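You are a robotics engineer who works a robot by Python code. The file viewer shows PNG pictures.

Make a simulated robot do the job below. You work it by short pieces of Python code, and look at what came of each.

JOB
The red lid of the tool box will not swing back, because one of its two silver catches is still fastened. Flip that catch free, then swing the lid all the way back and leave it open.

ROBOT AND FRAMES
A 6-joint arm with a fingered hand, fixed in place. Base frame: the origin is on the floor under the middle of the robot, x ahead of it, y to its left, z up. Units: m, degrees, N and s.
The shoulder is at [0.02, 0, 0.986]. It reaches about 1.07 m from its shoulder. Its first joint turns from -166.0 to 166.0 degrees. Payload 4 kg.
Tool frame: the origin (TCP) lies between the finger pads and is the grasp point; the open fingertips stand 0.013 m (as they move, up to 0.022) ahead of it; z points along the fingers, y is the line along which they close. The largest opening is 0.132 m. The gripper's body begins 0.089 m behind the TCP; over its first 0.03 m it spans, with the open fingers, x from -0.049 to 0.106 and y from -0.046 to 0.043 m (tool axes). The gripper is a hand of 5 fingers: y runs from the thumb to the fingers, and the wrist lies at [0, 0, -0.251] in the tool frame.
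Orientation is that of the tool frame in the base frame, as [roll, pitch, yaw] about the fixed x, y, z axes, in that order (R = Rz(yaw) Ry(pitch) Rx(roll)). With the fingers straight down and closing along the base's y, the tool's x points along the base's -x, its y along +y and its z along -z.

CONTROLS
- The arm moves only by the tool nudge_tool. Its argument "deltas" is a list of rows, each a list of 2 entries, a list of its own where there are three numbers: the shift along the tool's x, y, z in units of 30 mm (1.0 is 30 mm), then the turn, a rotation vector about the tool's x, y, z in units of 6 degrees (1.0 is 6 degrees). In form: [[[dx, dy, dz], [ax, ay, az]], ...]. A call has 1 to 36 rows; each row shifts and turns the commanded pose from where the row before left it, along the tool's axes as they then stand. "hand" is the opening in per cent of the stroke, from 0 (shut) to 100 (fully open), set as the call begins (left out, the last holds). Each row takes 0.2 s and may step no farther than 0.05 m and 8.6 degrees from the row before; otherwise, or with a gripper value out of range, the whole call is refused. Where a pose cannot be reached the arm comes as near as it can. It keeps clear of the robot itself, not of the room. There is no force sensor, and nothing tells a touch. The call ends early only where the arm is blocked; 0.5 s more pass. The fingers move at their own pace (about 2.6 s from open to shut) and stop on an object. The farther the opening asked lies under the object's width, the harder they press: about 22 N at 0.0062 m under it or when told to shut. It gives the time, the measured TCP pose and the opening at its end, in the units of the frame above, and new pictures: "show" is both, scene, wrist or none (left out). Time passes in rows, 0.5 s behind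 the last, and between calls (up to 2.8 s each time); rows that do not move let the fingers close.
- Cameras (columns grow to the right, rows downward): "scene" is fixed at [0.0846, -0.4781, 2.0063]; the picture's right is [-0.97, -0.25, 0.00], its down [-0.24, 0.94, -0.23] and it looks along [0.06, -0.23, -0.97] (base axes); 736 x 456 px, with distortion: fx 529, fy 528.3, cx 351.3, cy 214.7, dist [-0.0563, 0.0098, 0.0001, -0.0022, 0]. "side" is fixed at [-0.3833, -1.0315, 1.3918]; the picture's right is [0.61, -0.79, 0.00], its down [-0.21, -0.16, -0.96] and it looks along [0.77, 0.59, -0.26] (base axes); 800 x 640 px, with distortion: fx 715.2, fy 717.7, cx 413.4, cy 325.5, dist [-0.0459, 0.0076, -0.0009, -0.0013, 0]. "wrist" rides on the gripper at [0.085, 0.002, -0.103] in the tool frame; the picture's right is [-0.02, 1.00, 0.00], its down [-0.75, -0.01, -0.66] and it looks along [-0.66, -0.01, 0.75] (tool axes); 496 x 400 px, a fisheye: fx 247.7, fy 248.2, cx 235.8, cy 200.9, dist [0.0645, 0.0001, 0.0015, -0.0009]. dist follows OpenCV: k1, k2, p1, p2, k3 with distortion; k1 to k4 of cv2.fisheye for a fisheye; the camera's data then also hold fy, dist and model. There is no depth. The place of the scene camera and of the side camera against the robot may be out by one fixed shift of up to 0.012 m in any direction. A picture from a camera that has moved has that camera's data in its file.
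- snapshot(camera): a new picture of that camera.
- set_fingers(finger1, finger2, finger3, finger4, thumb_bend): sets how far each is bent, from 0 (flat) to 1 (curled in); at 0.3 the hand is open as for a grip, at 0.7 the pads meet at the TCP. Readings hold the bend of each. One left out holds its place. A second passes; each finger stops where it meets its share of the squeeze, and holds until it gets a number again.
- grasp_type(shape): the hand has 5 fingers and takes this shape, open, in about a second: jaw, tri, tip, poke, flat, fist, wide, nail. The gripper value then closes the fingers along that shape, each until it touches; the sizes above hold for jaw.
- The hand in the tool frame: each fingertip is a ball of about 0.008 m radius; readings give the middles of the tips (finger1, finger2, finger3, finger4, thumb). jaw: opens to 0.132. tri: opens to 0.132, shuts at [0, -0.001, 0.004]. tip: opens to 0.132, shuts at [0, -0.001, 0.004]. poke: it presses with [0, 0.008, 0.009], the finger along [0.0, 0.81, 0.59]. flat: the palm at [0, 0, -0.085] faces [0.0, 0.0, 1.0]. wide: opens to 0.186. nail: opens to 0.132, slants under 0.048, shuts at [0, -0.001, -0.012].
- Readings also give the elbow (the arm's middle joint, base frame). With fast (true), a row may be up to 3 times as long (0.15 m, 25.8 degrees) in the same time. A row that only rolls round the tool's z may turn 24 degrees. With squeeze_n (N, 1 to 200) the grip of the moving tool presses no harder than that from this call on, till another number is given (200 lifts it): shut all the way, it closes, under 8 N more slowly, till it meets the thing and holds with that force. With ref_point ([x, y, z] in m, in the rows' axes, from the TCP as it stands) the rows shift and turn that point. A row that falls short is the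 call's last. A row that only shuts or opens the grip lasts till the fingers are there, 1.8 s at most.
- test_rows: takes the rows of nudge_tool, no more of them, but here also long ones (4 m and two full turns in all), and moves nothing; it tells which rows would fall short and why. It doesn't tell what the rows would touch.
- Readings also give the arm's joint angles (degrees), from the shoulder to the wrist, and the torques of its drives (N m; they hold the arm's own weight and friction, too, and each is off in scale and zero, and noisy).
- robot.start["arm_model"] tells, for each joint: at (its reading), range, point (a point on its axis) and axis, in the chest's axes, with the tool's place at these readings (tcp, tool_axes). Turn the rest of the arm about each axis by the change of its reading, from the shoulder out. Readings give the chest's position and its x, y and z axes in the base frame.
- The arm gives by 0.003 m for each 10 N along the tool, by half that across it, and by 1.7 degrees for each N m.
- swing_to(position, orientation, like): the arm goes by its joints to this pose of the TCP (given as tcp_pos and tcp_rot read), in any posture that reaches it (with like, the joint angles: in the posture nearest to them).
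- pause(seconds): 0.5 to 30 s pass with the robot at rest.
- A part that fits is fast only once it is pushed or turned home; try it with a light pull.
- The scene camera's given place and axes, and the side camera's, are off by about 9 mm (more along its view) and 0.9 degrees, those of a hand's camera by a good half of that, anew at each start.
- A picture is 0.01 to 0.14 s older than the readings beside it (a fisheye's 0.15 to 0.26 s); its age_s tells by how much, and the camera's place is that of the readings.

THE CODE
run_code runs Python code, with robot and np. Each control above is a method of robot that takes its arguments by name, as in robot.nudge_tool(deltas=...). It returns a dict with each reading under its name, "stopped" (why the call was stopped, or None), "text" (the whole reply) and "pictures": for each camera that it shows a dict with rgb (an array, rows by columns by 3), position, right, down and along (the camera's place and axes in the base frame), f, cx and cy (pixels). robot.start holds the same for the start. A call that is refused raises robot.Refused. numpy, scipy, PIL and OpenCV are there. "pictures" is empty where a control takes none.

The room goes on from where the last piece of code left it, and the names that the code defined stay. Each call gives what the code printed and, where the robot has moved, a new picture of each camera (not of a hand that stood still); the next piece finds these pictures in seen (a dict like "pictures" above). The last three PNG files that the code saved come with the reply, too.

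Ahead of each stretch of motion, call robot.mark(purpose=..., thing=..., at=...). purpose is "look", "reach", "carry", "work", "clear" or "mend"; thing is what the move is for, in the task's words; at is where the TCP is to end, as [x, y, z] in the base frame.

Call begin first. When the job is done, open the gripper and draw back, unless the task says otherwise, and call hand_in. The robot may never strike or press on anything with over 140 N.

Request:
begin()

```text
The code runs in /workdir/runs/start0.
clock: 0.0
tcp_pos: [0.2587, -0.2765, 1.3429]
tcp_rot: [-180.0, 0.0, 180.0]
width: 0.132
shape: jaw
bend: [0.3, 0.3, 0.3, 0.3, 0.3]
fingertips: [[0.0354, 0.0742, 0.0055], [0.0116, 0.0741, 0.0051], [-0.012, 0.0739, 0.0056], [-0.0352, 0.0744, 0.0049], [0.0007, -0.076, 0.0036]]
joint angles: [49.3, 0.1, 0.0, 70.8, -0.1, 109.1, -139.2]
joint torques: [0.78, -10.28, -0.41, -5.96, 0.04, 0.0, -0.07]
elbow: [0.0469, -0.0307, 1.4409]
chest position: [0.0002, -0.0007, 0.9841]
chest axes: [[1.0, 0.0002, 0.0], [-0.0002, 1.0, 0.0], [0.0, 0.0, 1.0]]
at 0 s; pictures: scene, wrist, side
```

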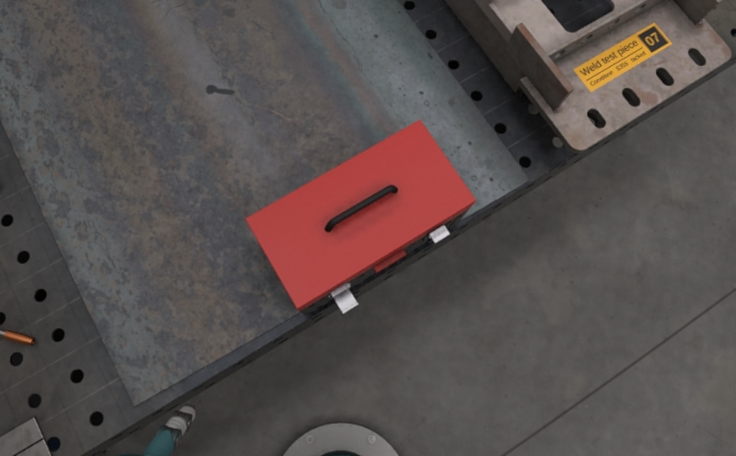

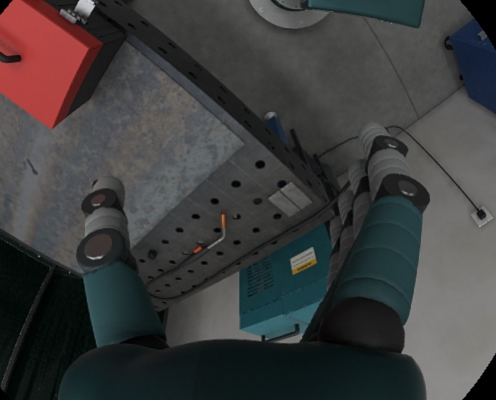

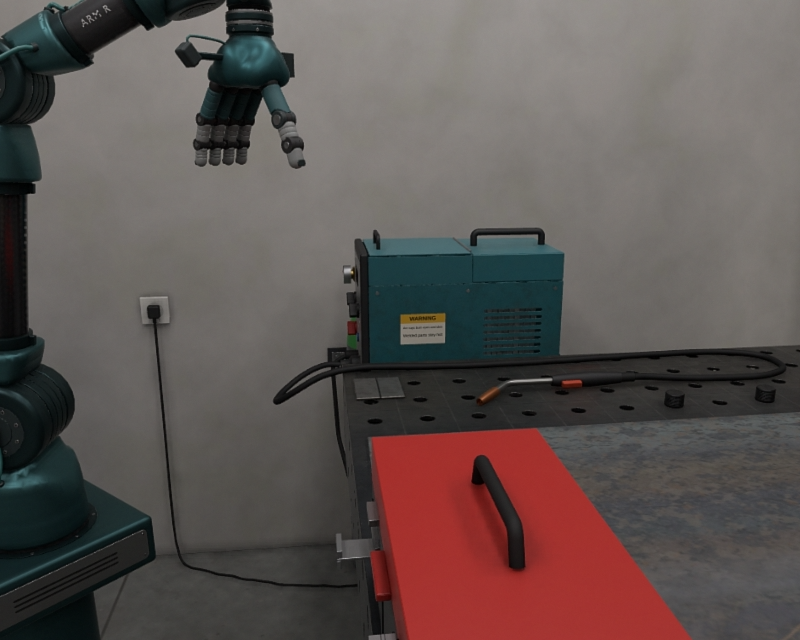

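```python
import numpy as np, cv2, os
from PIL import Image
print(os.getcwd())
for k,v in robot.start.items():
    if k!='pictures': print(k, v)
P0=robot.start['pictures']
for k,v in P0.items():
    print(k,{a:(b if a!='rgb' else b.shape) for a,b in v.items()})
def crop(img,x0,y0,x1,y1,s,name,gamma=1.0):
    a=img[y0:y1,x0:x1]
    a=(255*(a/255.)**gamma).astype(np.uint8)
    a=cv2.resize(a,None,fx=s,fy=s,interpolation=cv2.INTER_CUBIC)
    Image.fromarray(a).save(name)
crop(P0['scene']['rgb'],230,100,500,340,4,'a.png',0.7)
crop(P0['side']['rgb'],310,410,510,640,5,'b.png',0.7)
crop(P0['wrist']['rgb'],0,0,160,140,6,'c.png',0.7)
```

```text
/workdir/runs/start0
stopped None
text clock: 0.0
tcp_pos: [0.2587, -0.2765, 1.3429]
tcp_rot: [-180.0, 0.0, 180.0]
width: 0.132
shape: jaw
bend: [0.3, 0.3, 0.3, 0.3, 0.3]
fingertips: [[0.0354, 0.0742, 0.0055], [0.0116, 0.0741, 0.0051], [-0.012, 0.0739, 0.0056], [-0.0352, 0.0744, 0.0049], [0.0007, -0.076, 0.0036]]
joint angles: [49.3, 0.1, 0.0, 70.8, -0.1, 109.1, -139.2]
joint torques: [0.78, -10.28, -0.41, -5.96, 0.04, 0.0, -0.07]
elbow: [0.0469, -0.0307, 1.4409]
chest position: [0.0002, -0.0007, 0.9841]
chest axes: [[1.0, 0.0002, 0.0], [-0.0002, 1.0, 0.0], [0.0, 0.0, 1.0]]
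clock 0.0
tcp_pos [0.2587, -0.2765, 1.3429]
tcp_rot [-180.0, 0.0, 180.0]
width 0.132
shape jaw
bend [0.3, 0.3, 0.3, 0.3, 0.3]
fingertips [[0.0354, 0.0742, 0.0055], [0.0116, 0.0741, 0.0051], [-0.012, 0.0739, 0.0056], [-0.0352, 0.0744, 0.0049], [0.0007, -0.076, 0.0036]]
joint angles [49.3, 0.1, 0.0, 70.8, -0.1, 109.1, -139.2]
joint torques [0.78, -10.28, -0.41, -5.96, 0.04, 0.0, -0.07]
elbow [0.0469, -0.0307, 1.4409]
chest position [0.0002, -0.0007, 0.9841]
chest axes [[1.0, 0.0002, 0.0], [-0.0002, 1.0, 0.0], [0.0, 0.0, 1.0]]
arm_model {'at': [49.27, 0.06, 0.0, 70.84, -0.11, 109.09, -139.18], 'range': [[-164.0, 164.0], [-84.0, 118.0], [0.0, 0.0], [2.0, 147.0], [-84.0, 84.0], [-115.0, 115.0], [-172.0, 172.0]], 'point': [[0.02, 0.0, -0.1761], [0.02, 0.0, 0.0], [0.0201, -0.0001, 0.1364], [0.0466, -0.0309, 0.4547], [0.2065, -0.2166, 0.5822], [0.2584, -0.2767, 0.6097], [0.2584, -0.2767, 0.5397]], 'axis': [[0.0, 0.0, -1.0], [0.7578, 0.6524, 0.0], [0.0, 0.0, 0.0], [0.7578, 0.6524, 0.0], [0.2135, -0.248, -0.9449], [0.7567, 0.6538, -0.0006], [-0.0004, -0.0005, -1.0]], 'slides': [False, False, False, False, False, False, False], 'tcp': [0.2583, -0.2768, 0.3584], 'tool_axes': [[-1.0, -0.0001, 0.0004], [-0.0001, 1.0, -0.0005], [-0.0004, -0.0005, -1.0]]}
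scene {'position': array([ 0.0846, -0.4781,  2.0063]), 'right': array([-0.9684, -0.2492,  0.    ]), 'down': array([-0.2423,  0.9415, -0.2342]), 'along': array([ 0.0584, -0.2268, -0.9722]), 'f': 529.0, 'cx': 351.3, 'cy': 214.7, 'fy': 528.3, 'dist': array([-0.0563,  0.0098,  0.0001, -0.0022,  0.    ]), 'model': 'radial', 'age_s': 0.042, 'rgb': (456, 736, 3)}
wrist {'position': array([ 0.1737, -0.2735,  1.4484]), 'right': array([ 0.0213,  0.9998, -0.0013]), 'down': array([ 0.7534, -0.0152,  0.6574]), 'along': array([ 0.6572, -0.0149, -0.7535]), 'f': 247.7, 'cx': 235.8, 'cy': 200.9, 'fy': 248.2, 'dist': array([ 0.0645,  0.0001,  0.0015, -0.0009]), 'model': 'fisheye', 'age_s': 0.201, 'rgb': (400, 496, 3)}
side {'position': array([-0.3833, -1.0315,  1.3918]), 'right': array([ 0.6092, -0.793 ,  0.    ]), 'down': array([-0.2089, -0.1605, -0.9647]), 'along': array([ 0.765 ,  0.5877, -0.2634]), 'f': 715.2, 'cx': 413.4, 'cy': 325.5, 'fy': 717.7, 'dist': array([-0.0459,  0.0076, -0.0009, -0.0013,  0.    ]), 'model': 'radial', 'age_s': 0.027, 'rgb': (640, 800, 3)}
at 0 s; pictures: a.png, b.png, c.png
```

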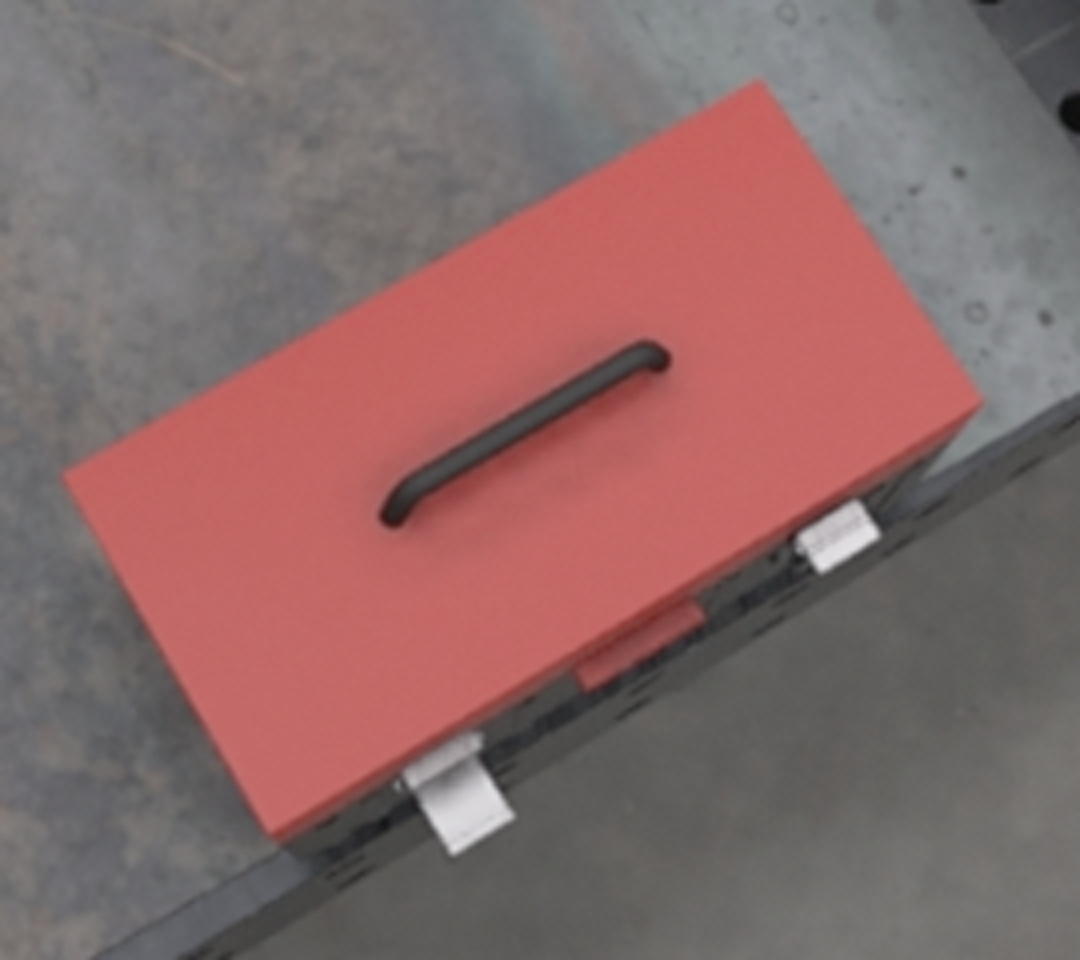

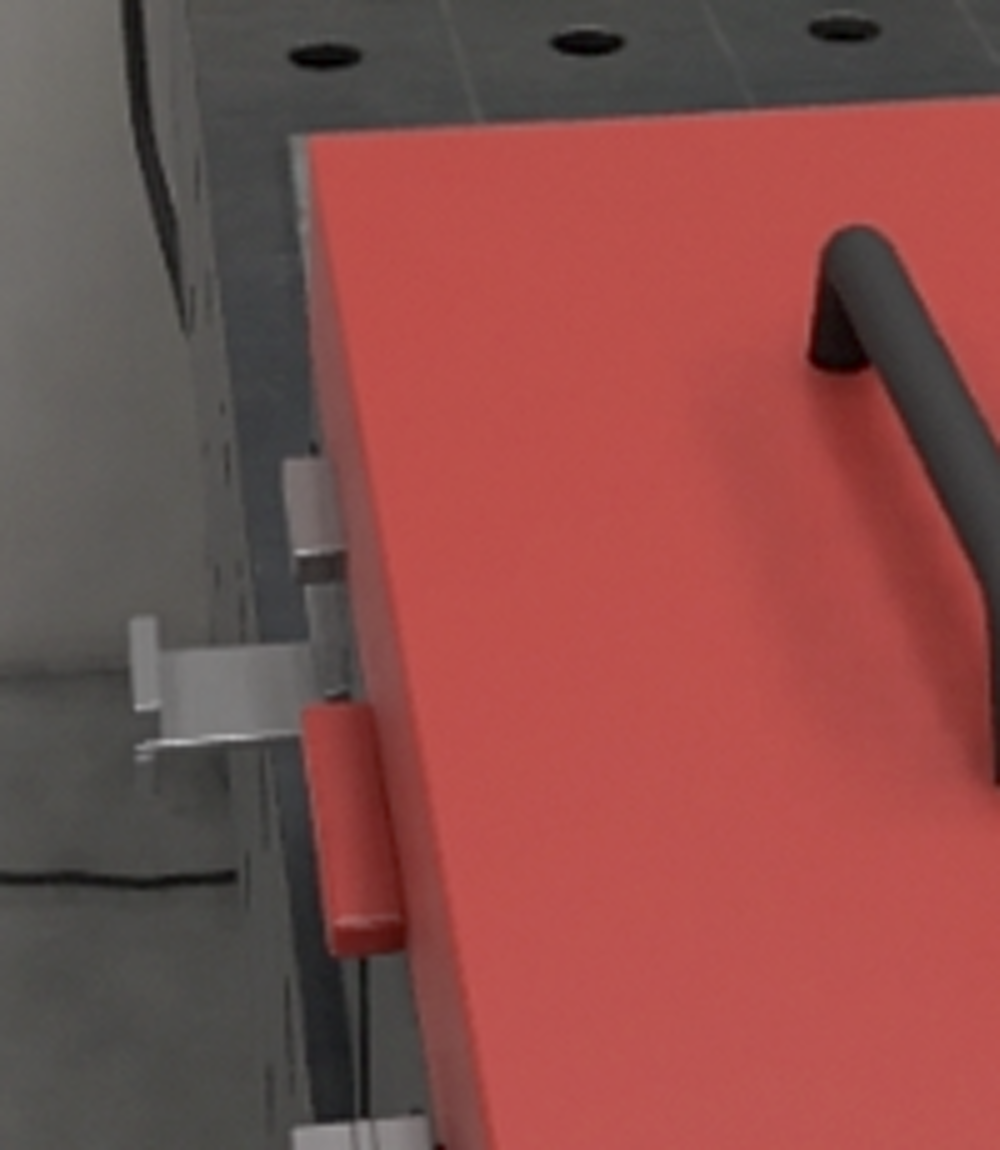

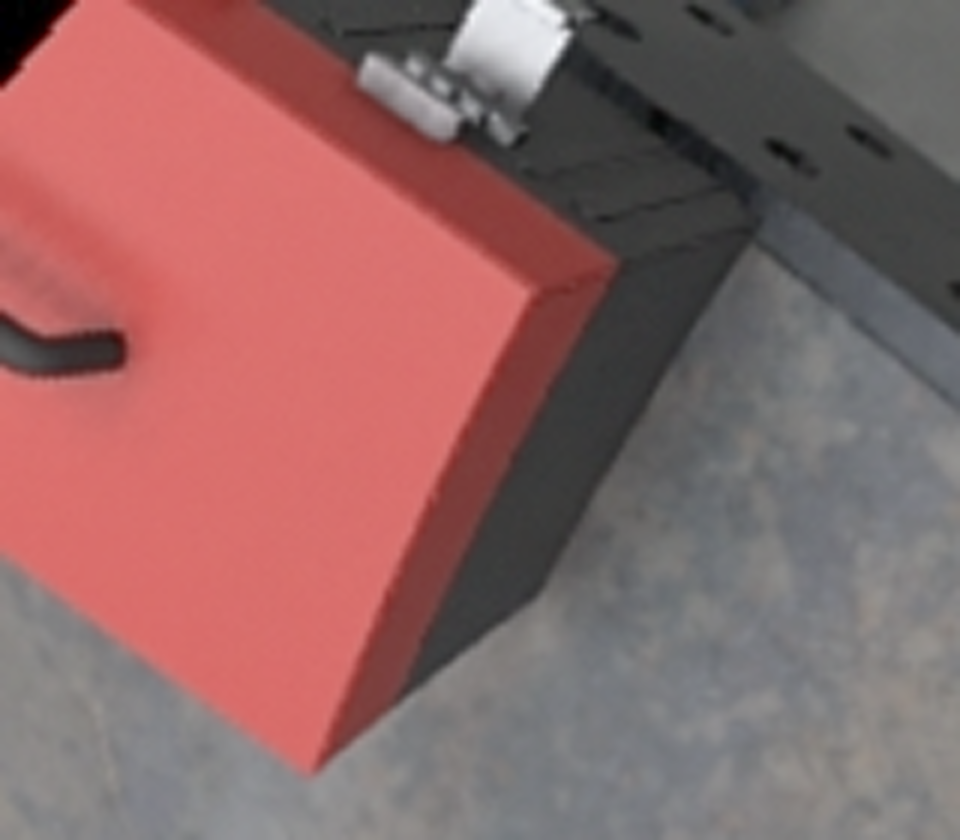

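```python
from scipy.spatial.transform import Rotation as Rot
from scipy.optimize import least_squares
def camR(c):
    R=np.array([c['right'],c['down'],c['along']],float)
    u,s,vt=np.linalg.svd(R); return u@vt
def proj(c,P):
    P=np.atleast_2d(np.array(P,float))
    q=(P-np.array(c['position']))@camR(c).T
    d=np.array(c['dist'])
    if c['model']=='fisheye':
        r=np.hypot(q[:,0],q[:,1]); th=np.arctan2(r,q[:,2])
        td=th*(1+d[0]*th**2+d[1]*th**4+d[2]*th**6+d[3]*th**8)
        x=q[:,0]/r*td; y=q[:,1]/r*td
    else:
        a=q[:,0]/q[:,2]; b=q[:,1]/q[:,2]; r2=a*a+b*b
        k=1+d[0]*r2+d[1]*r2**2+d[4]*r2**3
        x=a*k+2*d[2]*a*b+d[3]*(r2+2*a*a); y=b*k+d[2]*(r2+2*b*b)+2*d[3]*a*b
    return np.c_[c['f']*x+c['cx'],c['fy']*y+c['cy']]
def ray(c,uv):
    K=np.array([[c['f'],0,c['cx']],[0,c['fy'],c['cy']],[0,0,1.]])
    p=np.array([[uv]],float)
    if c['model']=='fisheye':
        x=(uv[0]-c['cx'])/c['f']; y=(uv[1]-c['cy'])/c['fy']; td=np.hypot(x,y); d=c['dist']; th=td
        for i in range(30): th=td/(1+d[0]*th**2+d[1]*th**4+d[2]*th**6+d[3]*th**8)
        v=np.array([x/td*np.sin(th),y/td*np.sin(th),np.cos(th)])
    else:
        n=cv2.undistortPoints(p,K,np.array(c['dist']))[0,0]; v=np.array([n[0],n[1],1.])
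    v=camR(c).T@v; return v/np.linalg.norm(v)
def tri(obs):
    A=np.zeros((3,3)); b=np.zeros(3)
    for c,uv in obs:
        v=ray(c,uv); M=np.eye(3)-np.outer(v,v); A+=M; b+=M@c['position']
    X=np.linalg.solve(A,b)
    return X,[np.round(proj(c,X)[0]-uv,1) for c,uv in obs]
def onz(c,uv,z):
    v=ray(c,uv); return c['position']+v*(z-c['position'][2])/v[2]
S,D,W=P0['scene'],P0['side'],P0['wrist']
def uc(x0,y0,s,u,v): return np.array([x0+(u+.5)/s-.5,y0+(v+.5)/s-.5])
sc=lambda u,v: uc(230,100,4,u,v); sd=lambda u,v: uc(310,410,5,u,v); wr=lambda u,v: uc(0,0,6,u,v)
np.set_printoptions(precision=4,suppress=True,linewidth=160)
print('FL',tri([(S,sc(272,835)),(D,sd(308,137)),(W,wr(533,292))]))
print('BL',tri([(S,sc(64,476)),(D,np.array([538.5,428.5])),(W,wr(314,776))]))
print('handle foot L',tri([(S,sc(393,515)),(D,sd(840,358)),(W,wr(118,350))]))
print('handle foot R',tri([(S,sc(657,360)),(D,np.array([517,565]))]))
print('lip',tri([(S,sc(585,690)),(D,sd(303,708))]),tri([(S,sc(706,620)),(D,sd(332,920))]))
print('open catch',tri([(S,sc(452,853)),(D,sd(130,620))]),tri([(S,sc(514,816)),(D,sd(135,712))]))
crop(S['rgb'],415,212,465,252,20,'a.png',1.0)
crop(S['rgb'],320,275,370,320,20,'b.png',1.0)
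crop(D['rgb'],325,490,415,640,7,'c.png',0.8)
```

```text
FL (array([ 0.1956, -0.5151,  1.0439]), [array([-1. , -2.8]), array([-6.3,  1.2]), array([-0.3,  1.5])])
BL (array([ 0.3354, -0.6553,  1.0398]), [array([ 0.1, -4.6]), array([-10. ,   3.9]), array([-0.4,  3. ])])
handle foot L (array([ 0.1798, -0.6718,  1.0416]), [array([-0.1, -2.7]), array([-8.2,  2.6]), array([-0.5,  2.5])])
handle foot R (array([ 0.0803, -0.777 ,  1.0397]), [array([-1.3, -3.2]), array([-7.8,  1.6])])
lip (array([ 0.075 , -0.6197,  0.9947]), [array([-1.4, -2.3]), array([-5.2,  0.8])]) (array([ 0.0267, -0.6676,  0.995 ]), [array([-1.5, -2.5]), array([-6.3,  1. ])])
open catch (array([ 0.1183, -0.5306,  0.9599]), [array([-1.4, -2.3]), array([-4.7,  0.6])]) (array([ 0.0935, -0.5555,  0.9591]), [array([-1.4, -2.3]), array([-4.9,  0.6])])
at 0 s; pictures: a.png, b.png, c.png
```

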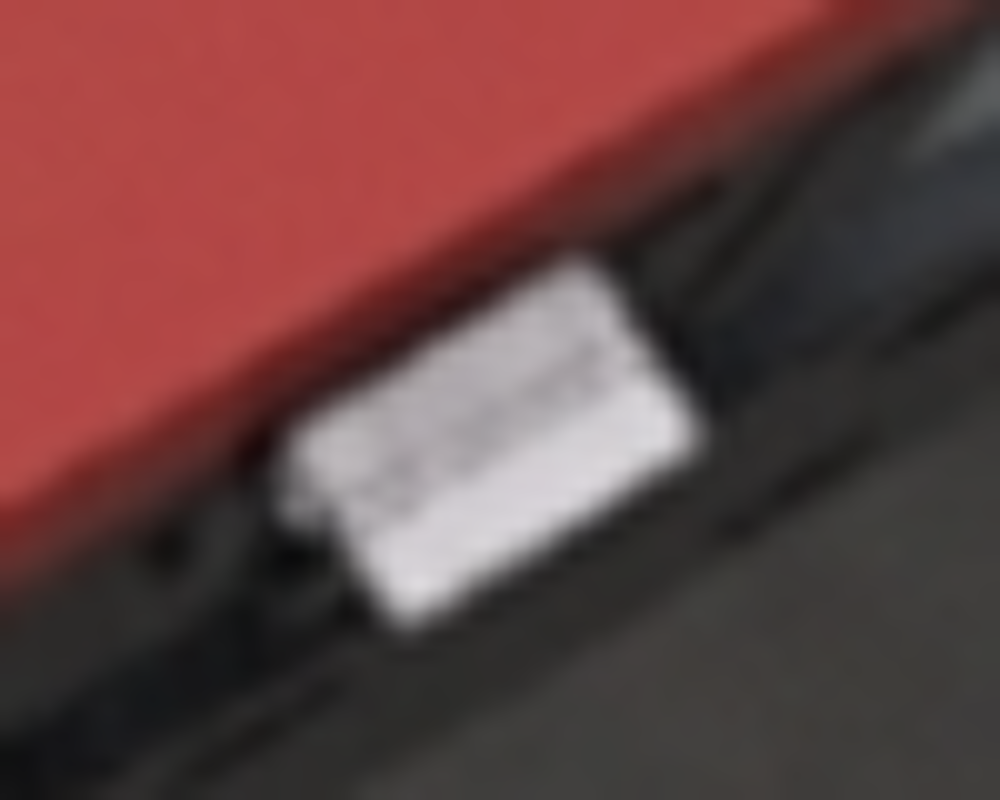

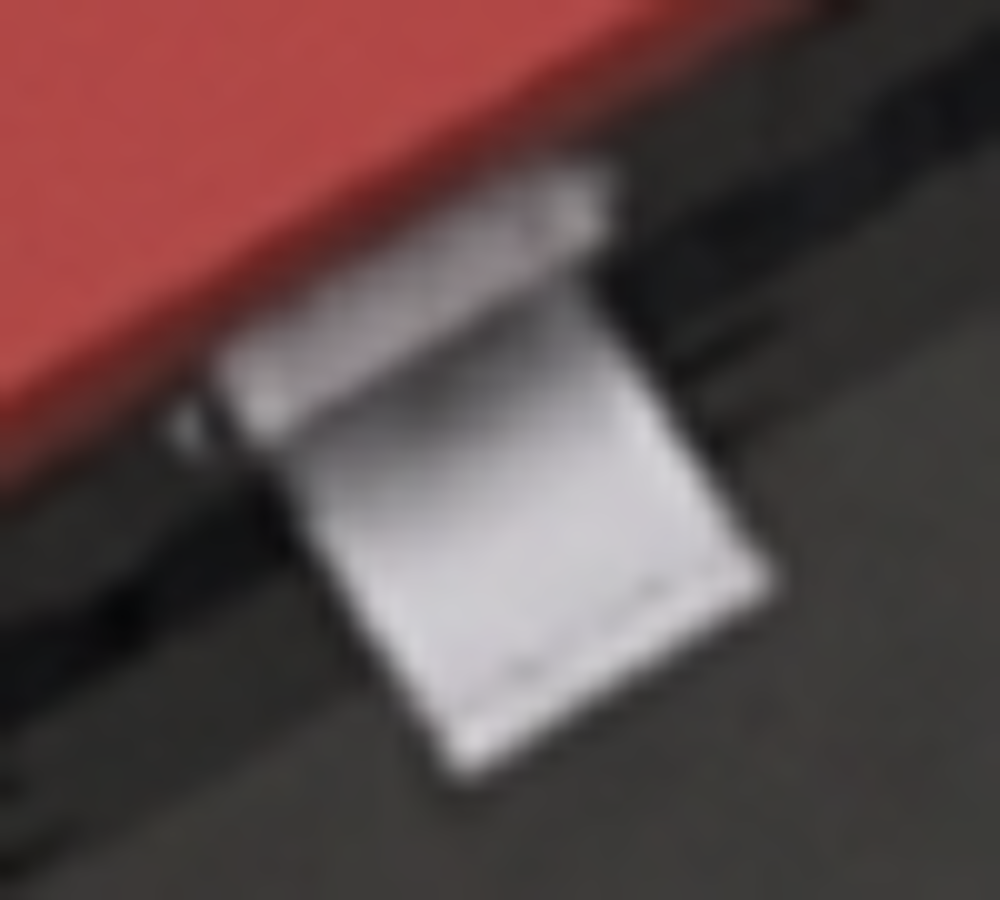

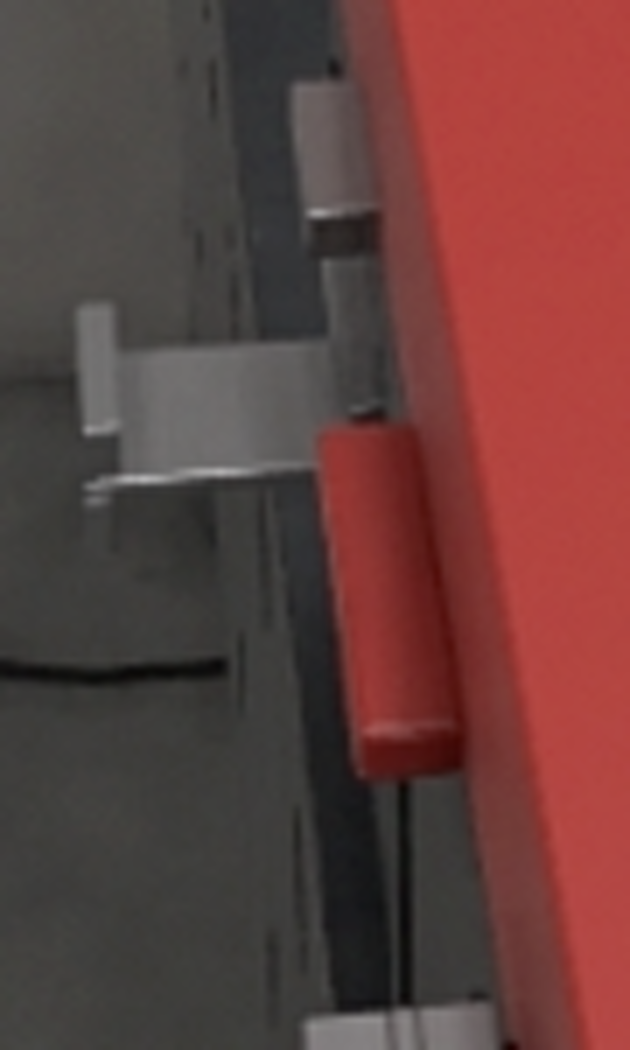

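```python
def tips_world(r):
    R=Rot.from_euler('xyz',r['tcp_rot'],degrees=True).as_matrix()
    return np.array(r['tcp_pos'])+np.array(r['fingertips'])@R.T
T=tips_world(robot.start)
print(T); print(proj(D,T)); print(proj(W,T)); print(proj(S,T))
crop(D['rgb'],160,0,340,190,5,'a.png',0.8)
crop(D['rgb'],320,340,800,500,3,'b.png',0.6)
crop(W['rgb'],120,90,360,310,5,'c.png',0.7)
```

```text
[[ 0.2233 -0.2023  1.3374]
 [ 0.2471 -0.2024  1.3378]
 [ 0.2707 -0.2026  1.3373]
 [ 0.2939 -0.2021  1.338 ]
 [ 0.258  -0.3525  1.3393]]
[[201.0149 172.1008]
 [215.3788 170.9745]
 [229.2144 170.5551]
 [241.987  169.2956]
 [296.6485 173.0851]]
[[374.7095 130.3528]
 [363.3542 168.4316]
 [352.0738 199.2492]
 [343.5526 225.5247]
 [108.2603 189.2719]]
[[174.9915 545.4449]
 [155.4778 539.595 ]
 [136.5677 533.4175]
 [117.5141 528.309 ]
 [185.6523 407.4142]]
at 0 s; pictures: a.png, b.png, c.png
```

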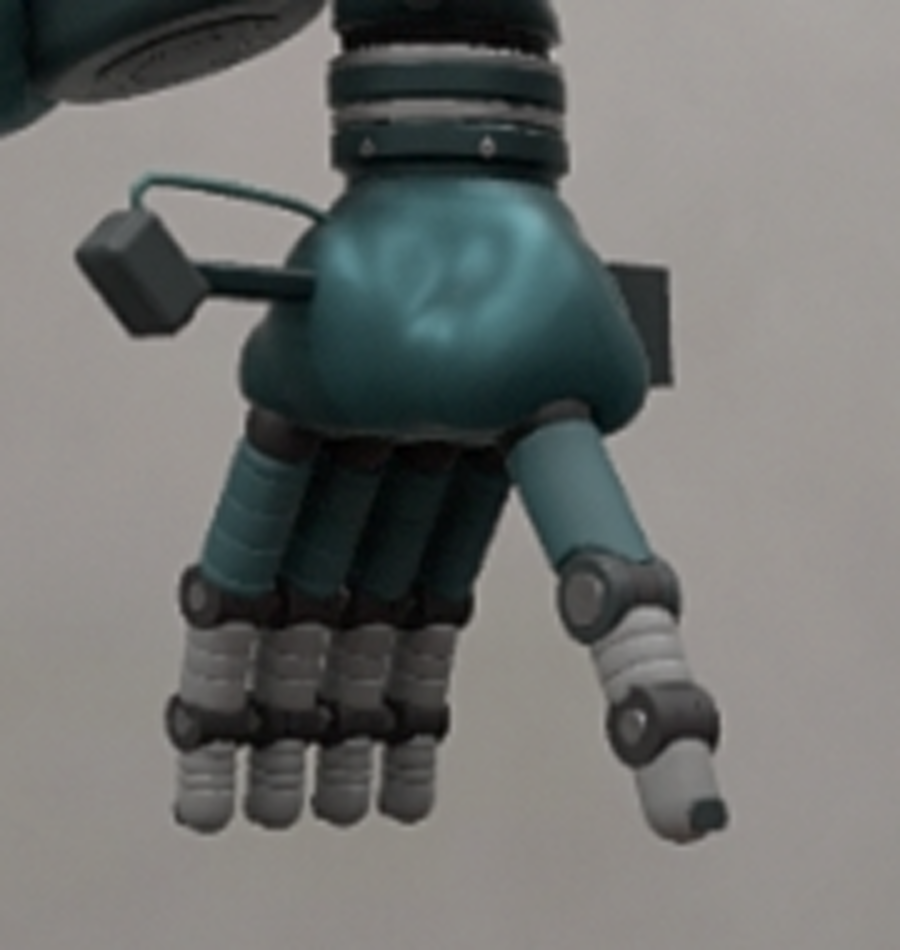

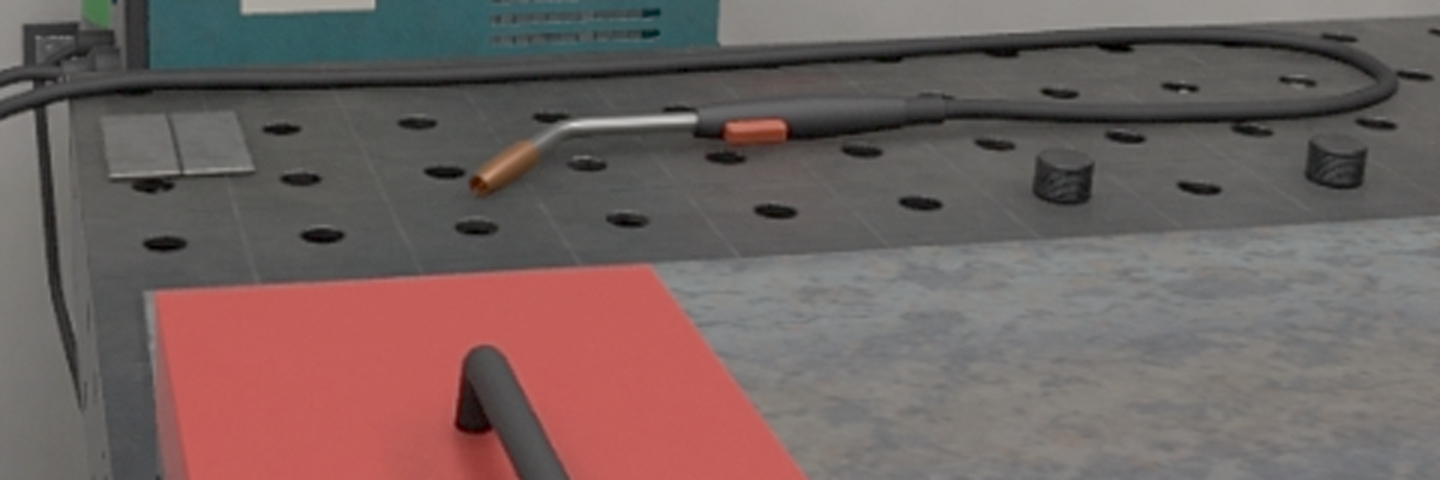

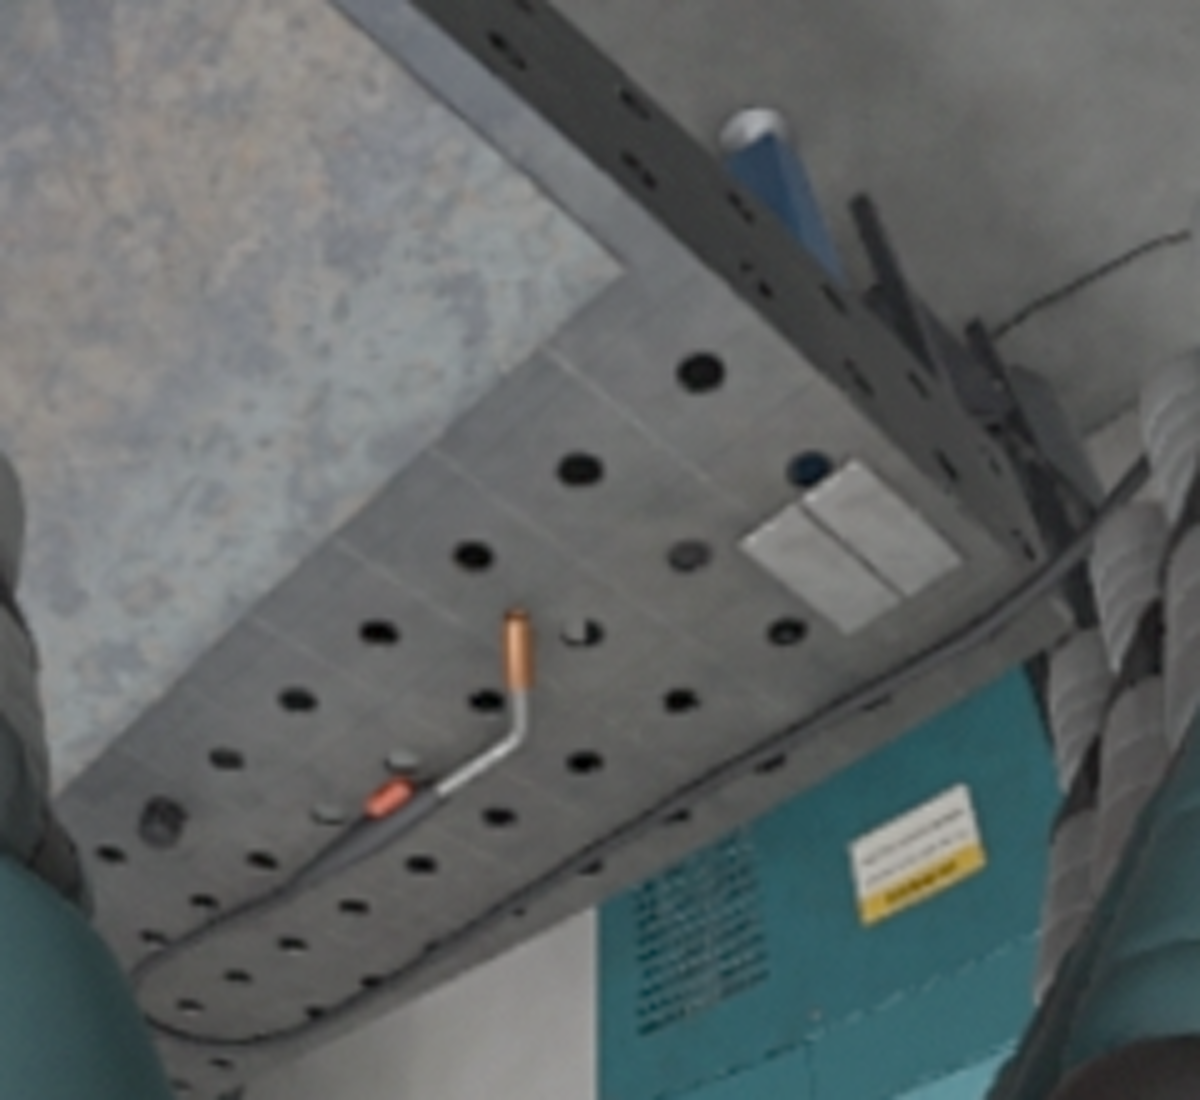

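```python
crop(S['rgb'],0,180,240,456,4,'a.png',0.7)
crop(S['rgb'],380,0,736,240,3,'b.png',0.7)
crop(D['rgb'],0,280,400,640,3,'c.png',0.7)
```

```text
at 0 s; pictures: a.png, b.png, c.png
```

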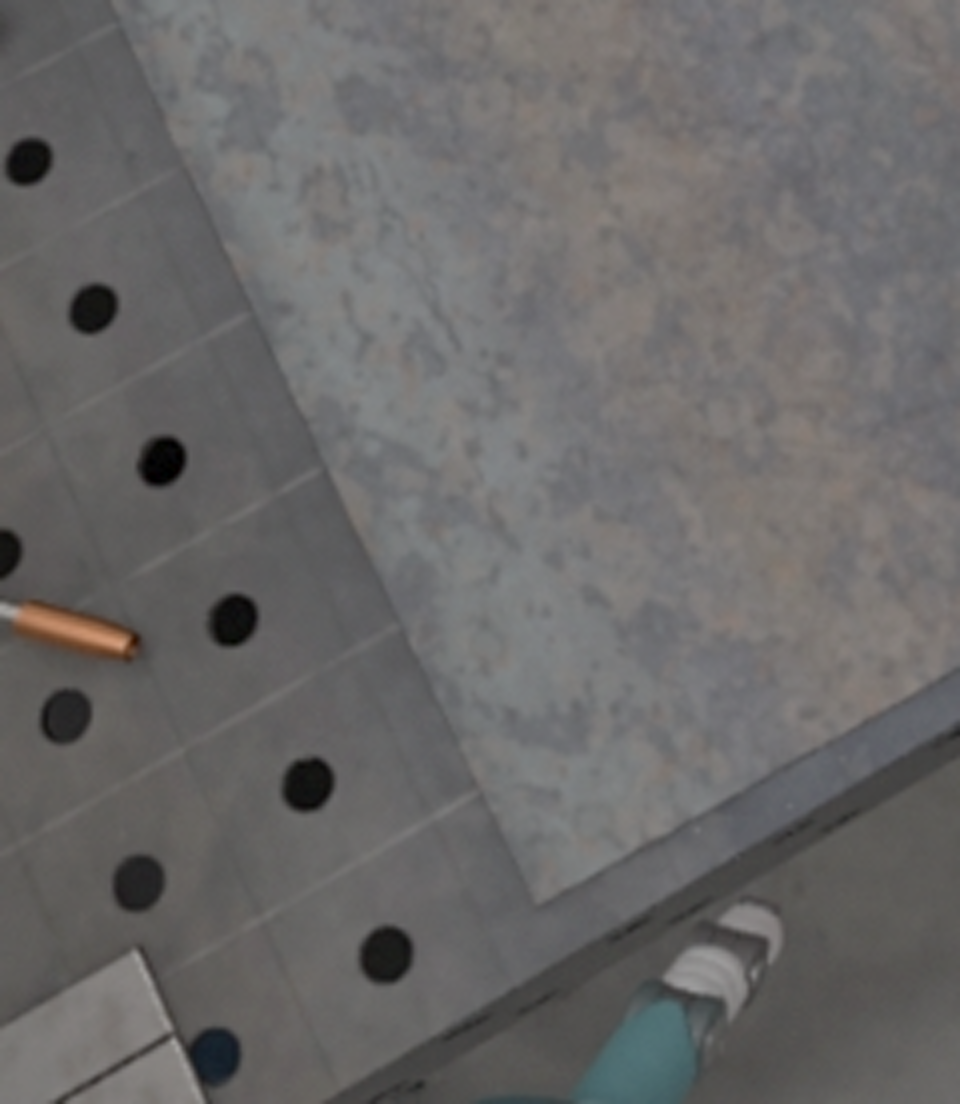

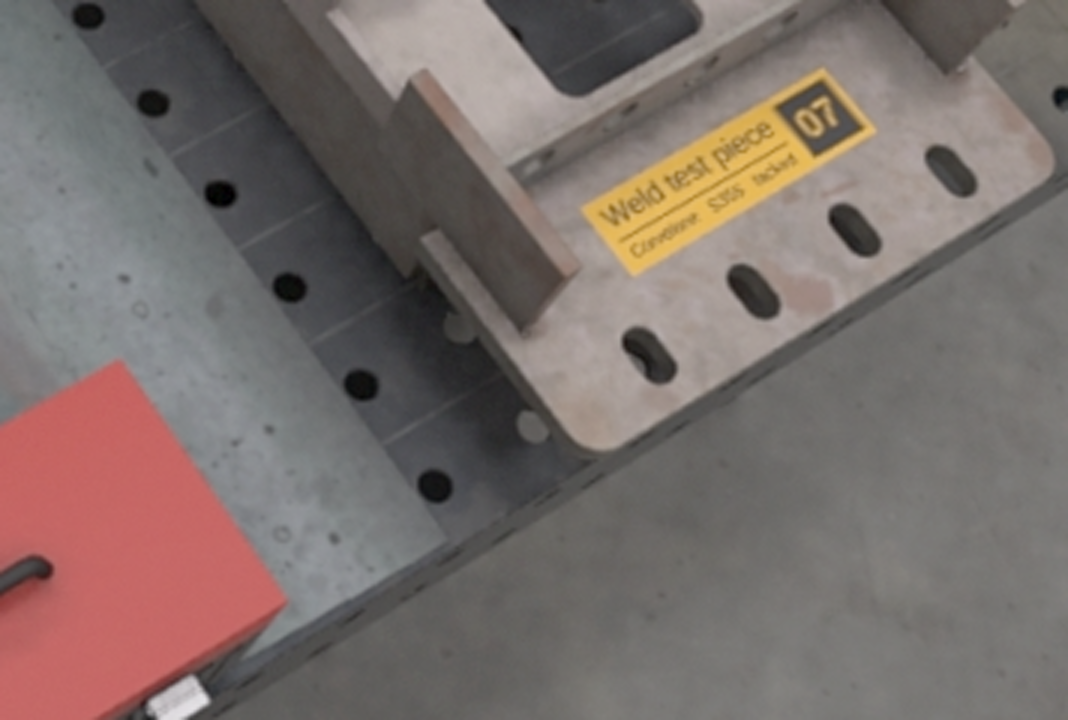

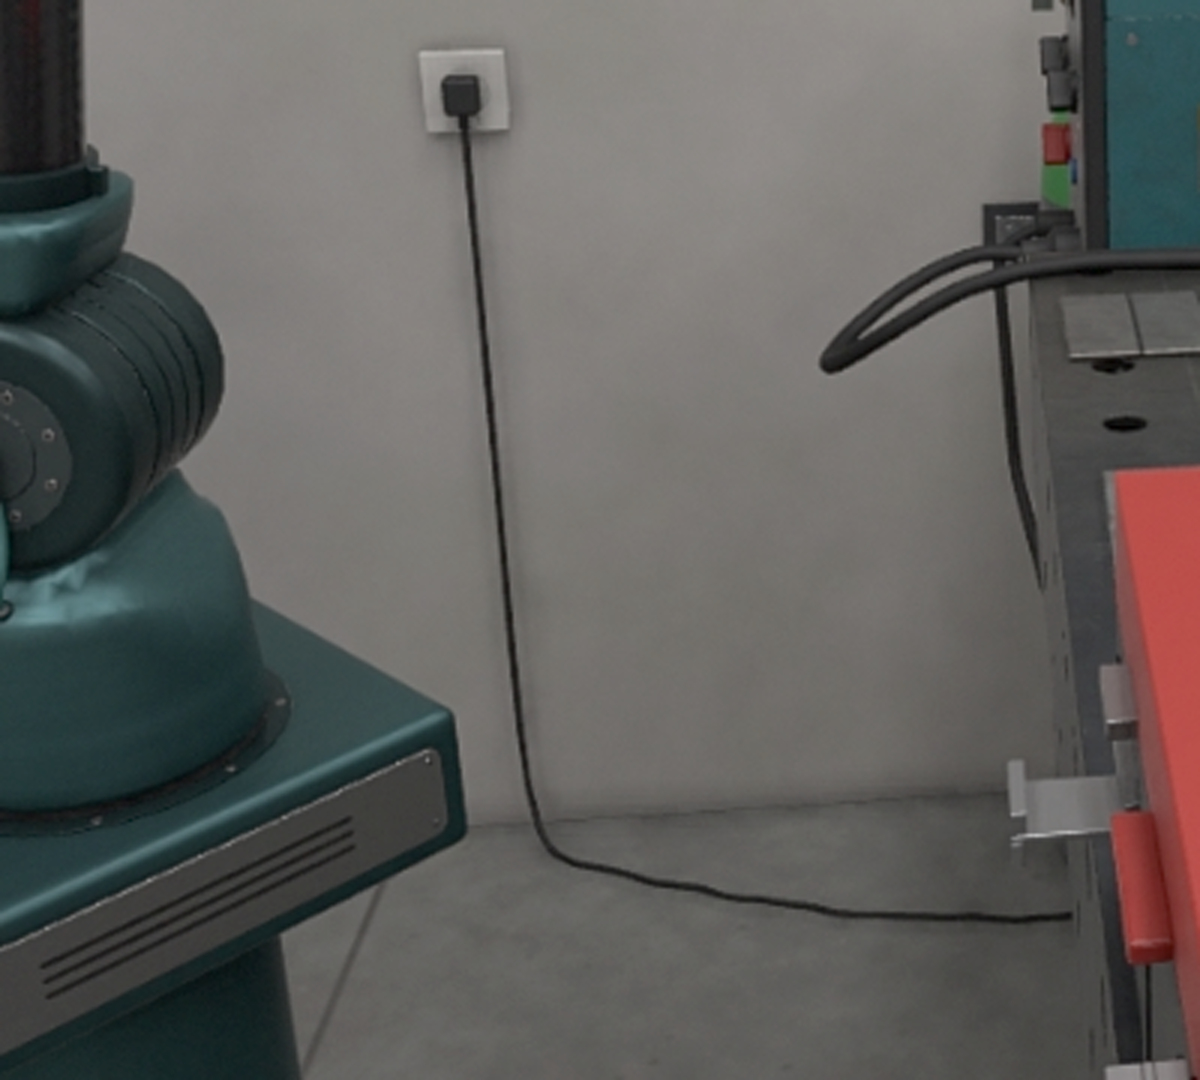

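```python
s1=lambda u,v: uc(0,180,4,u,v); s2=lambda u,v: uc(380,0,3,u,v); d1=lambda u,v: uc(320,340,3,u,v); w1=lambda u,v: uc(120,90,5,u,v); d2=lambda u,v: uc(160,0,5,u,v)
grid=[]
for i,p in enumerate([(386,955),(308,784),(233,620),(162,461),(93,308),(29,161)]): grid.append(('S',i,0,s1(*p)))
for i,p in enumerate([(214,1055),(138,883),(66,716)]): grid.append(('S',i,1,s1(*p)))
for i,p in enumerate([(435,486),(361,384),(289,287),(220,193),(153,102),(88,15)]): grid.append(('S',i,-11,s2(*p)))
for i,p in enumerate([(532,427),(459,327)]): grid.append(('S',i,-12,s2(*p)))
for i,p in zip([0,1,2,3,4,5,7],[(165,243),(322,235),(476,227),(627,219),(775,211),(920,203),(1199,187)]): grid.append(('D',i,0,d1(*p)))
for i,p in enumerate([(152,185),(300,179),(445,172),(586,163),(725,157),(861,150),(995,144),(1125,136),(1252,129),(1376,123)]): grid.append(('D',i,1,d1(*p)))
for i,p in zip([1,2],[(281,128),(417,122)]): grid.append(('D',i,2,d1(*p)))
for i,p in zip([0,1,2,3,4,5,7],[(700,372),(579,469),(473,556),(378,632),(297,699),(226,759),(110,854)]): grid.append(('W',i,0,w1(*p)))
for i,p in enumerate([(810,468),(688,555),(581,632),(487,700),(402,762),(329,814),(261,860),(204,901),(152,937)]): grid.append(('W',i,1,w1(*p)))
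for i,p in enumerate([(787,632),(681,700),(584,762),(498,817),(421,864),(353,907),(292,943),(236,976),(189,1005)]): grid.append(('W',i+1,2,w1(*p)))
print(tri([(S,s1(386,955)),(D,d1(165,243)),(W,w1(700,372))]),tri([(S,s1(29,161)),(D,d1(920,203)),(W,w1(226,759))]))
print(onz(S,s1(386,955),0.85),onz(S,s1(29,161),0.85),onz(S,s2(435,486),0.85))
def adj(c,p):
    R=Rot.from_rotvec(p[3:6]).as_matrix(); c=dict(c)
    M=camR(c)@R.T
    c['right'],c['down'],c['along']=M; c['position']=np.array(c['position'])+p[:3]; return c
def adjw(c,p):  # in camera axes
    M=camR(c); q=np.r_[M.T@p[:3],M.T@p[3:6]]; return adj(c,q)
```

```text
(array([ 0.5543, -0.2084,  0.8662]), [array([ 2.3, -7. ]), array([-4.8,  0.7]), array([2.6, 2.2])]) (array([ 0.9024, -0.5565,  0.8612]), [array([ 4. , -6.8]), array([-6.8,  3.1]), array([1.7, 3. ])])
[ 0.5609 -0.1899  0.85  ] [ 0.9133 -0.5399  0.85  ] [-0.2047 -0.9712  0.85  ]
at 0 s; pictures: none, as the robot has not moved
```

```python
fixed=[('D',T[0],d2(205,803)),('D',T[1],d2(275,799)),('D',T[2],d2(342,796)),('D',T[3],d2(408,793)),('D',T[4],d2(682,808)),('S',T[4],s1(750,932))]
# box frame: origin at middle of the lid's top front edge; a along the front (toward the fastened catch), n outward, z up
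def bframe(b):
    yaw=b[3]; n=np.array([np.cos(yaw),np.sin(yaw),0]); a=np.array([-np.sin(yaw),np.cos(yaw),0]); return b[:3],a,n
def bpt(b,A,N,Z):
    o,a,n=bframe(b); return o+A*a+N*n+np.array([0,0,Z])
lidobs=[('S',-1,0,sc(272,835)),('D',-1,0,sd(308,137)),('W',-1,0,wr(533,292)),('S',-1,1,sc(64,476)),('D',-1,1,np.array([538.5,428.5])),('W',-1,1,wr(314,776)),('S',1,0,sc(984,401)),('S',1,1,sc(762,78))]
free={'hfL':[('S',sc(393,515)),('D',sd(840,358)),('W',wr(118,350))],
 'lipL':[('S',sc(585,690)),('D',sd(303,708))],'lipR':[('S',sc(706,620)),('D',sd(332,920))]}
base={'S':S,'D':D,'W':W}
def unpack(x):
    C={'S':adj(S,x[0:6]+np.r_[x[18:21],0,0,0]),'D':adj(D,x[6:12]+np.r_[x[18:21],0,0,0])}
    for k in base:
        if k.startswith('W'): C[k]=adjw(base[k],x[12:18])
    return C,x[21:26],x[26:32],x[32:].reshape(-1,3)
def res(x):
    C,g,b,F=unpack(x); r=[]
    e1=np.array([np.cos(g[3]),np.sin(g[3]),0]); e2=np.array([-np.sin(g[3]),np.cos(g[3]),0])
    for k,i,j,uv in grid: r+=list((proj(C[k],g[:3]+g[4]*(i*e1+j*e2))[0]-uv)/0.5)
    for k,X,uv in fixed: r+=list((proj(C[k],X)[0]-uv)/1.0)
    for k,s,bk,uv in lidobs: r+=list((proj(C[k],bpt(b,s*b[4]/2,-bk*b[5],0))[0]-uv)/0.5)
    for X,(nm,ob) in zip(F,free.items()):
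        for k,uv in ob: r+=list((proj(C[k],X)[0]-uv)/0.8)
    sa=np.radians(0.55)
    r+=list(x[0:3]/0.006)+list(x[3:6]/sa)+list(x[6:9]/0.006)+list(x[9:12]/sa)+list(x[12:15]/0.0035)+list(x[15:18]/(sa*.6))+list(x[18:21]/0.005)
    r.append((g[4]-0.1)/0.0005)
    return np.array(r)
x0=np.r_[np.zeros(21),0.555,-0.2,0.86,-np.pi/4,0.1, 0.07,-0.64,1.04,np.radians(135),0.36,0.2, 0.18,-0.67,1.04, 0.075,-0.62,0.995,0.027,-0.668,0.995]
sol=least_squares(res,x0,x_scale=0.01); x=sol.x
C,g,b,F=unpack(x)
cov=np.linalg.inv(sol.jac.T@sol.jac); sg=np.sqrt(np.diag(cov))
print('cost',sol.cost,len(sol.fun)); print(x[:21].reshape(-1,3)); print('grid',g,np.degrees(g[3])); print('box',b,np.degrees(b[3]),sg[26:32]); print(F)
print(np.round(sol.fun,1))
```

```text
cost 26.93620437910405 186
[[ 0.0025  0.0047  0.0059]
 [-0.0198  0.0016 -0.0134]
 [-0.0008  0.002  -0.0101]
 [-0.0023  0.0014 -0.0038]
 [ 0.0011 -0.0002 -0.0054]
 [-0.0101  0.0035 -0.0081]
 [ 0.0012  0.0047 -0.0029]]
grid [ 0.5648 -0.2111  0.8496 -0.7866  0.0998] -45.06733150675921
box [ 0.0558 -0.6628  1.0331  2.3548  0.3974  0.1993] 134.91765966448017 [0.0018 0.0019 0.0017 0.0042 0.0019 0.001 ]
[[ 0.1788 -0.6797  1.0347]
 [ 0.0708 -0.6276  0.9887]
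 [ 0.0219 -0.6758  0.9906]]
[ 0.5 -0.5  0.1 -0.  -0.1 -0.2 -0.5  0.1 -0.1  0.2 -0.6  0.2  0.6  0.3  0.4 -0.2  0.1 -0.2 -0.7  0.1 -0.3  0.8  0.2  0.4  0.   0.3 -0.   0.4 -0.   0.2  1.1
 -0.9  0.5 -0.  -0.4  0.2 -0.   0.2  0.3  0.1  0.5  0.   0.4 -0.   0.2 -0.1  0.1  0.   0.3  0.1 -0.1 -0.6 -0.4 -0.7  0.2  0.7  0.3 -0.   0.3  0.  -0.2 -0.5
 -0.1  0.2 -0.   0.4  0.1 -0.  -0.5 -0.1 -0.4 -0.2 -0.2  0.3  0.1  0.3 -0.1  0.2  0.4  0.4  0.3  0.4  0.3 -0.2  0.5  0.2 -1.   0.4  0.4  0.   0.4  0.1 -0.2
  0.3  0.  -0.4 -0.5  0.   0.5  0.2  0.1  0.1  0.5  0.1 -0.7 -0.5 -0.6 -0.  -0.  -0.2  0.  -0.4  0.2  0.   0.1 -0.3  0.1  0.3  0.8  0.2  0.1  0.4 -0.6  0.1
 -0.1 -0.   0.4  0.3  0.1 -0.2  0.8 -0.5  0.4  0.8 -0.8 -0.2  0.7  1.   0.5 -0.4 -0.9 -1.6 -1.8 -0.5 -1.4 -0.3  0.9  0.7 -0.8 -0.6  0.   0.7  0.6 -0.2  0.1
 -0.6  0.3  0.4  0.2 -0.  -0.2 -0.3 -0.1  0.   0.4  0.8  1.  -2.1  0.2 -1.4 -0.1  0.3 -1.7 -0.2  0.1 -0.4  0.3 -0.1 -1.5 -1.8  0.6 -1.4  0.2  0.9 -0.6 -0.4]
at 0 s; pictures: none, as the robot has not moved
```

```python
def tob(X):
    o,a,n=bframe(b); d=np.array(X)-o; return np.array([d@a,d@n,d[2]])
S1,D1,W1=C['S'],C['D'],C['W']
so=lambda u,v: uc(320,275,20,u,v); sf=lambda u,v: uc(415,212,20,u,v); d3=lambda u,v: uc(325,490,7,u,v)
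def tb(name,obs):
    X,e=tri(obs); print(name,np.round(tob(X)*1000,1),e)
tb('keeper far outer top',[(S1,so(262,450)),(D1,d3(292,85))])
tb('keeper near outer top',[(S1,so(612,238)),(D1,d3(308,213))])
tb('hook tip far outer',[(S1,so(465,785)),(D1,d3(78,305))])
tb('hook tip near outer',[(S1,so(780,585)),(D1,d3(84,433))])
tb('lip far',[(S1,sc(585,690)),(D1,d3(319,430))])
tb('lip near',[(S1,sc(706,620)),(D1,d3(356,730))])
tb('closed tab far outer',[(S1,sf(405,635)),(D1,d3(305,1020))])
tb('closed keeper far inner',[(S1,sf(275,440)),(D1,d3(492,1005))])
def onplane(c,uv,axis,val):
    o,a,n=bframe(b); ax=[a,n,np.array([0,0,1.])][axis]; v=ray(c,uv)
    t=(val-(c['position']-o)@ax)/(v@ax); return np.round(tob(c['position']+t*v)*1000,1)
print('cam D in box',tob(D1['position']),'cam S',tob(S1['position']))
A0=-0.1025
for nm,p in dict(hooktip_o=(84,433),hooktip_i=(118,431),plate_end=(85,488),tab_end=(88,545),plate_root=(318,467),keep_o=(308,213),keep_i=(378,210),keep_ob=(312,258)).items(): print(nm,onplane(D1,d3(*p),0,A0))
for nm,p in dict(lip_ot=(356,730),lip_it=(458,724),lip_ob=(362,780),lip_ib=(462,772)).items(): print(nm,onplane(D1,d3(*p),0,0.034))
print('skirt bottom',onplane(W1,wr(617,264),1,0),onplane(W1,wr(617,264),0,-b[4]/2))
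print('body bottom',onplane(W1,wr(765,215),2,0.852-b[2]),onplane(W1,wr(540,600),2,0.852-b[2]))
for nm,p in dict(a=(405,635),b=(710,440),c=(575,250),d=(275,440)).items(): print(nm,onplane(S1,sf(*p),2,-0.035))
print('handle',onplane(D1,np.array([481,456]),1,-0.1),onplane(D1,np.array([516,520]),1,-0.1))
crop(D['rgb'],328,525,378,575,20,'a.png',0.8)
crop(D['rgb'],358,615,408,640,20,'b.png',0.8)
crop(W['rgb'],50,0,110,35,18,'c.png',0.8)
```

```text
keeper far outer top [-131.8   11.4  -45.1] [array([0. , 0.1]), array([ 0.1, -0. ])]
keeper near outer top [-92.5  11.6 -44.5] [array([0.1, 0.1]), array([ 0.3, -0. ])]
hook tip far outer [-130.5   46.1  -80.5] [array([-0.1, -0.1]), array([-0.3,  0. ])]
hook tip near outer [-93.8  45.9 -79.7] [array([0., 0.]), array([ 0., -0.])]
lip far [-35.4  14.  -44.2] [array([0.1, 0.2]), array([ 0.5, -0.1])]
lip near [ 33.2  15.1 -42.8] [array([-0., -0.]), array([-0.1,  0. ])]
closed tab far outer [ 92.5  25.8 -37.2] [array([-0. , -0.1]), array([-0.2,  0. ])]
closed keeper far inner [ 92.3   3.7 -37.4] [array([0.2, 0.3]), array([ 1. , -0.2])]
cam D in box [0.5662 0.0534 0.3456] cam S [-0.1601  0.1145  0.9761]
hooktip_o [-102.5   45.8  -85.3]
hooktip_i [-102.5   40.7  -85.4]
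plate_end [-102.5   46.   -94.9]
tab_end [-102.5   45.8 -104.9]
plate_root [-102.5   10.5  -94.2]
keep_o [-102.5   11.3  -50.4]
keep_i [-102.5    0.7  -50.7]
keep_ob [-102.5   10.8  -58.1]
lip_ot [ 34.   15.1 -42.2]
lip_it [ 34.    2.4 -42.5]
lip_ob [ 34.   14.5 -49.6]
lip_ib [ 34.    2.  -49.6]
skirt bottom [-199.1    0.   -51.8] [-198.7   -0.5  -53.1]
body bottom [-196.9   -0.5 -181.1] [-199.4 -203.4 -181.1]
a [ 91.9  26.1 -35. ]
b [128.5  25.4 -35. ]
c [127.8   2.5 -35. ]
d [ 91.8   3.2 -35. ]
handle [ -70.7 -100.    31.4] [  59.1 -100.    35.7]
at 0 s; pictures: a.png, b.png, c.png
```

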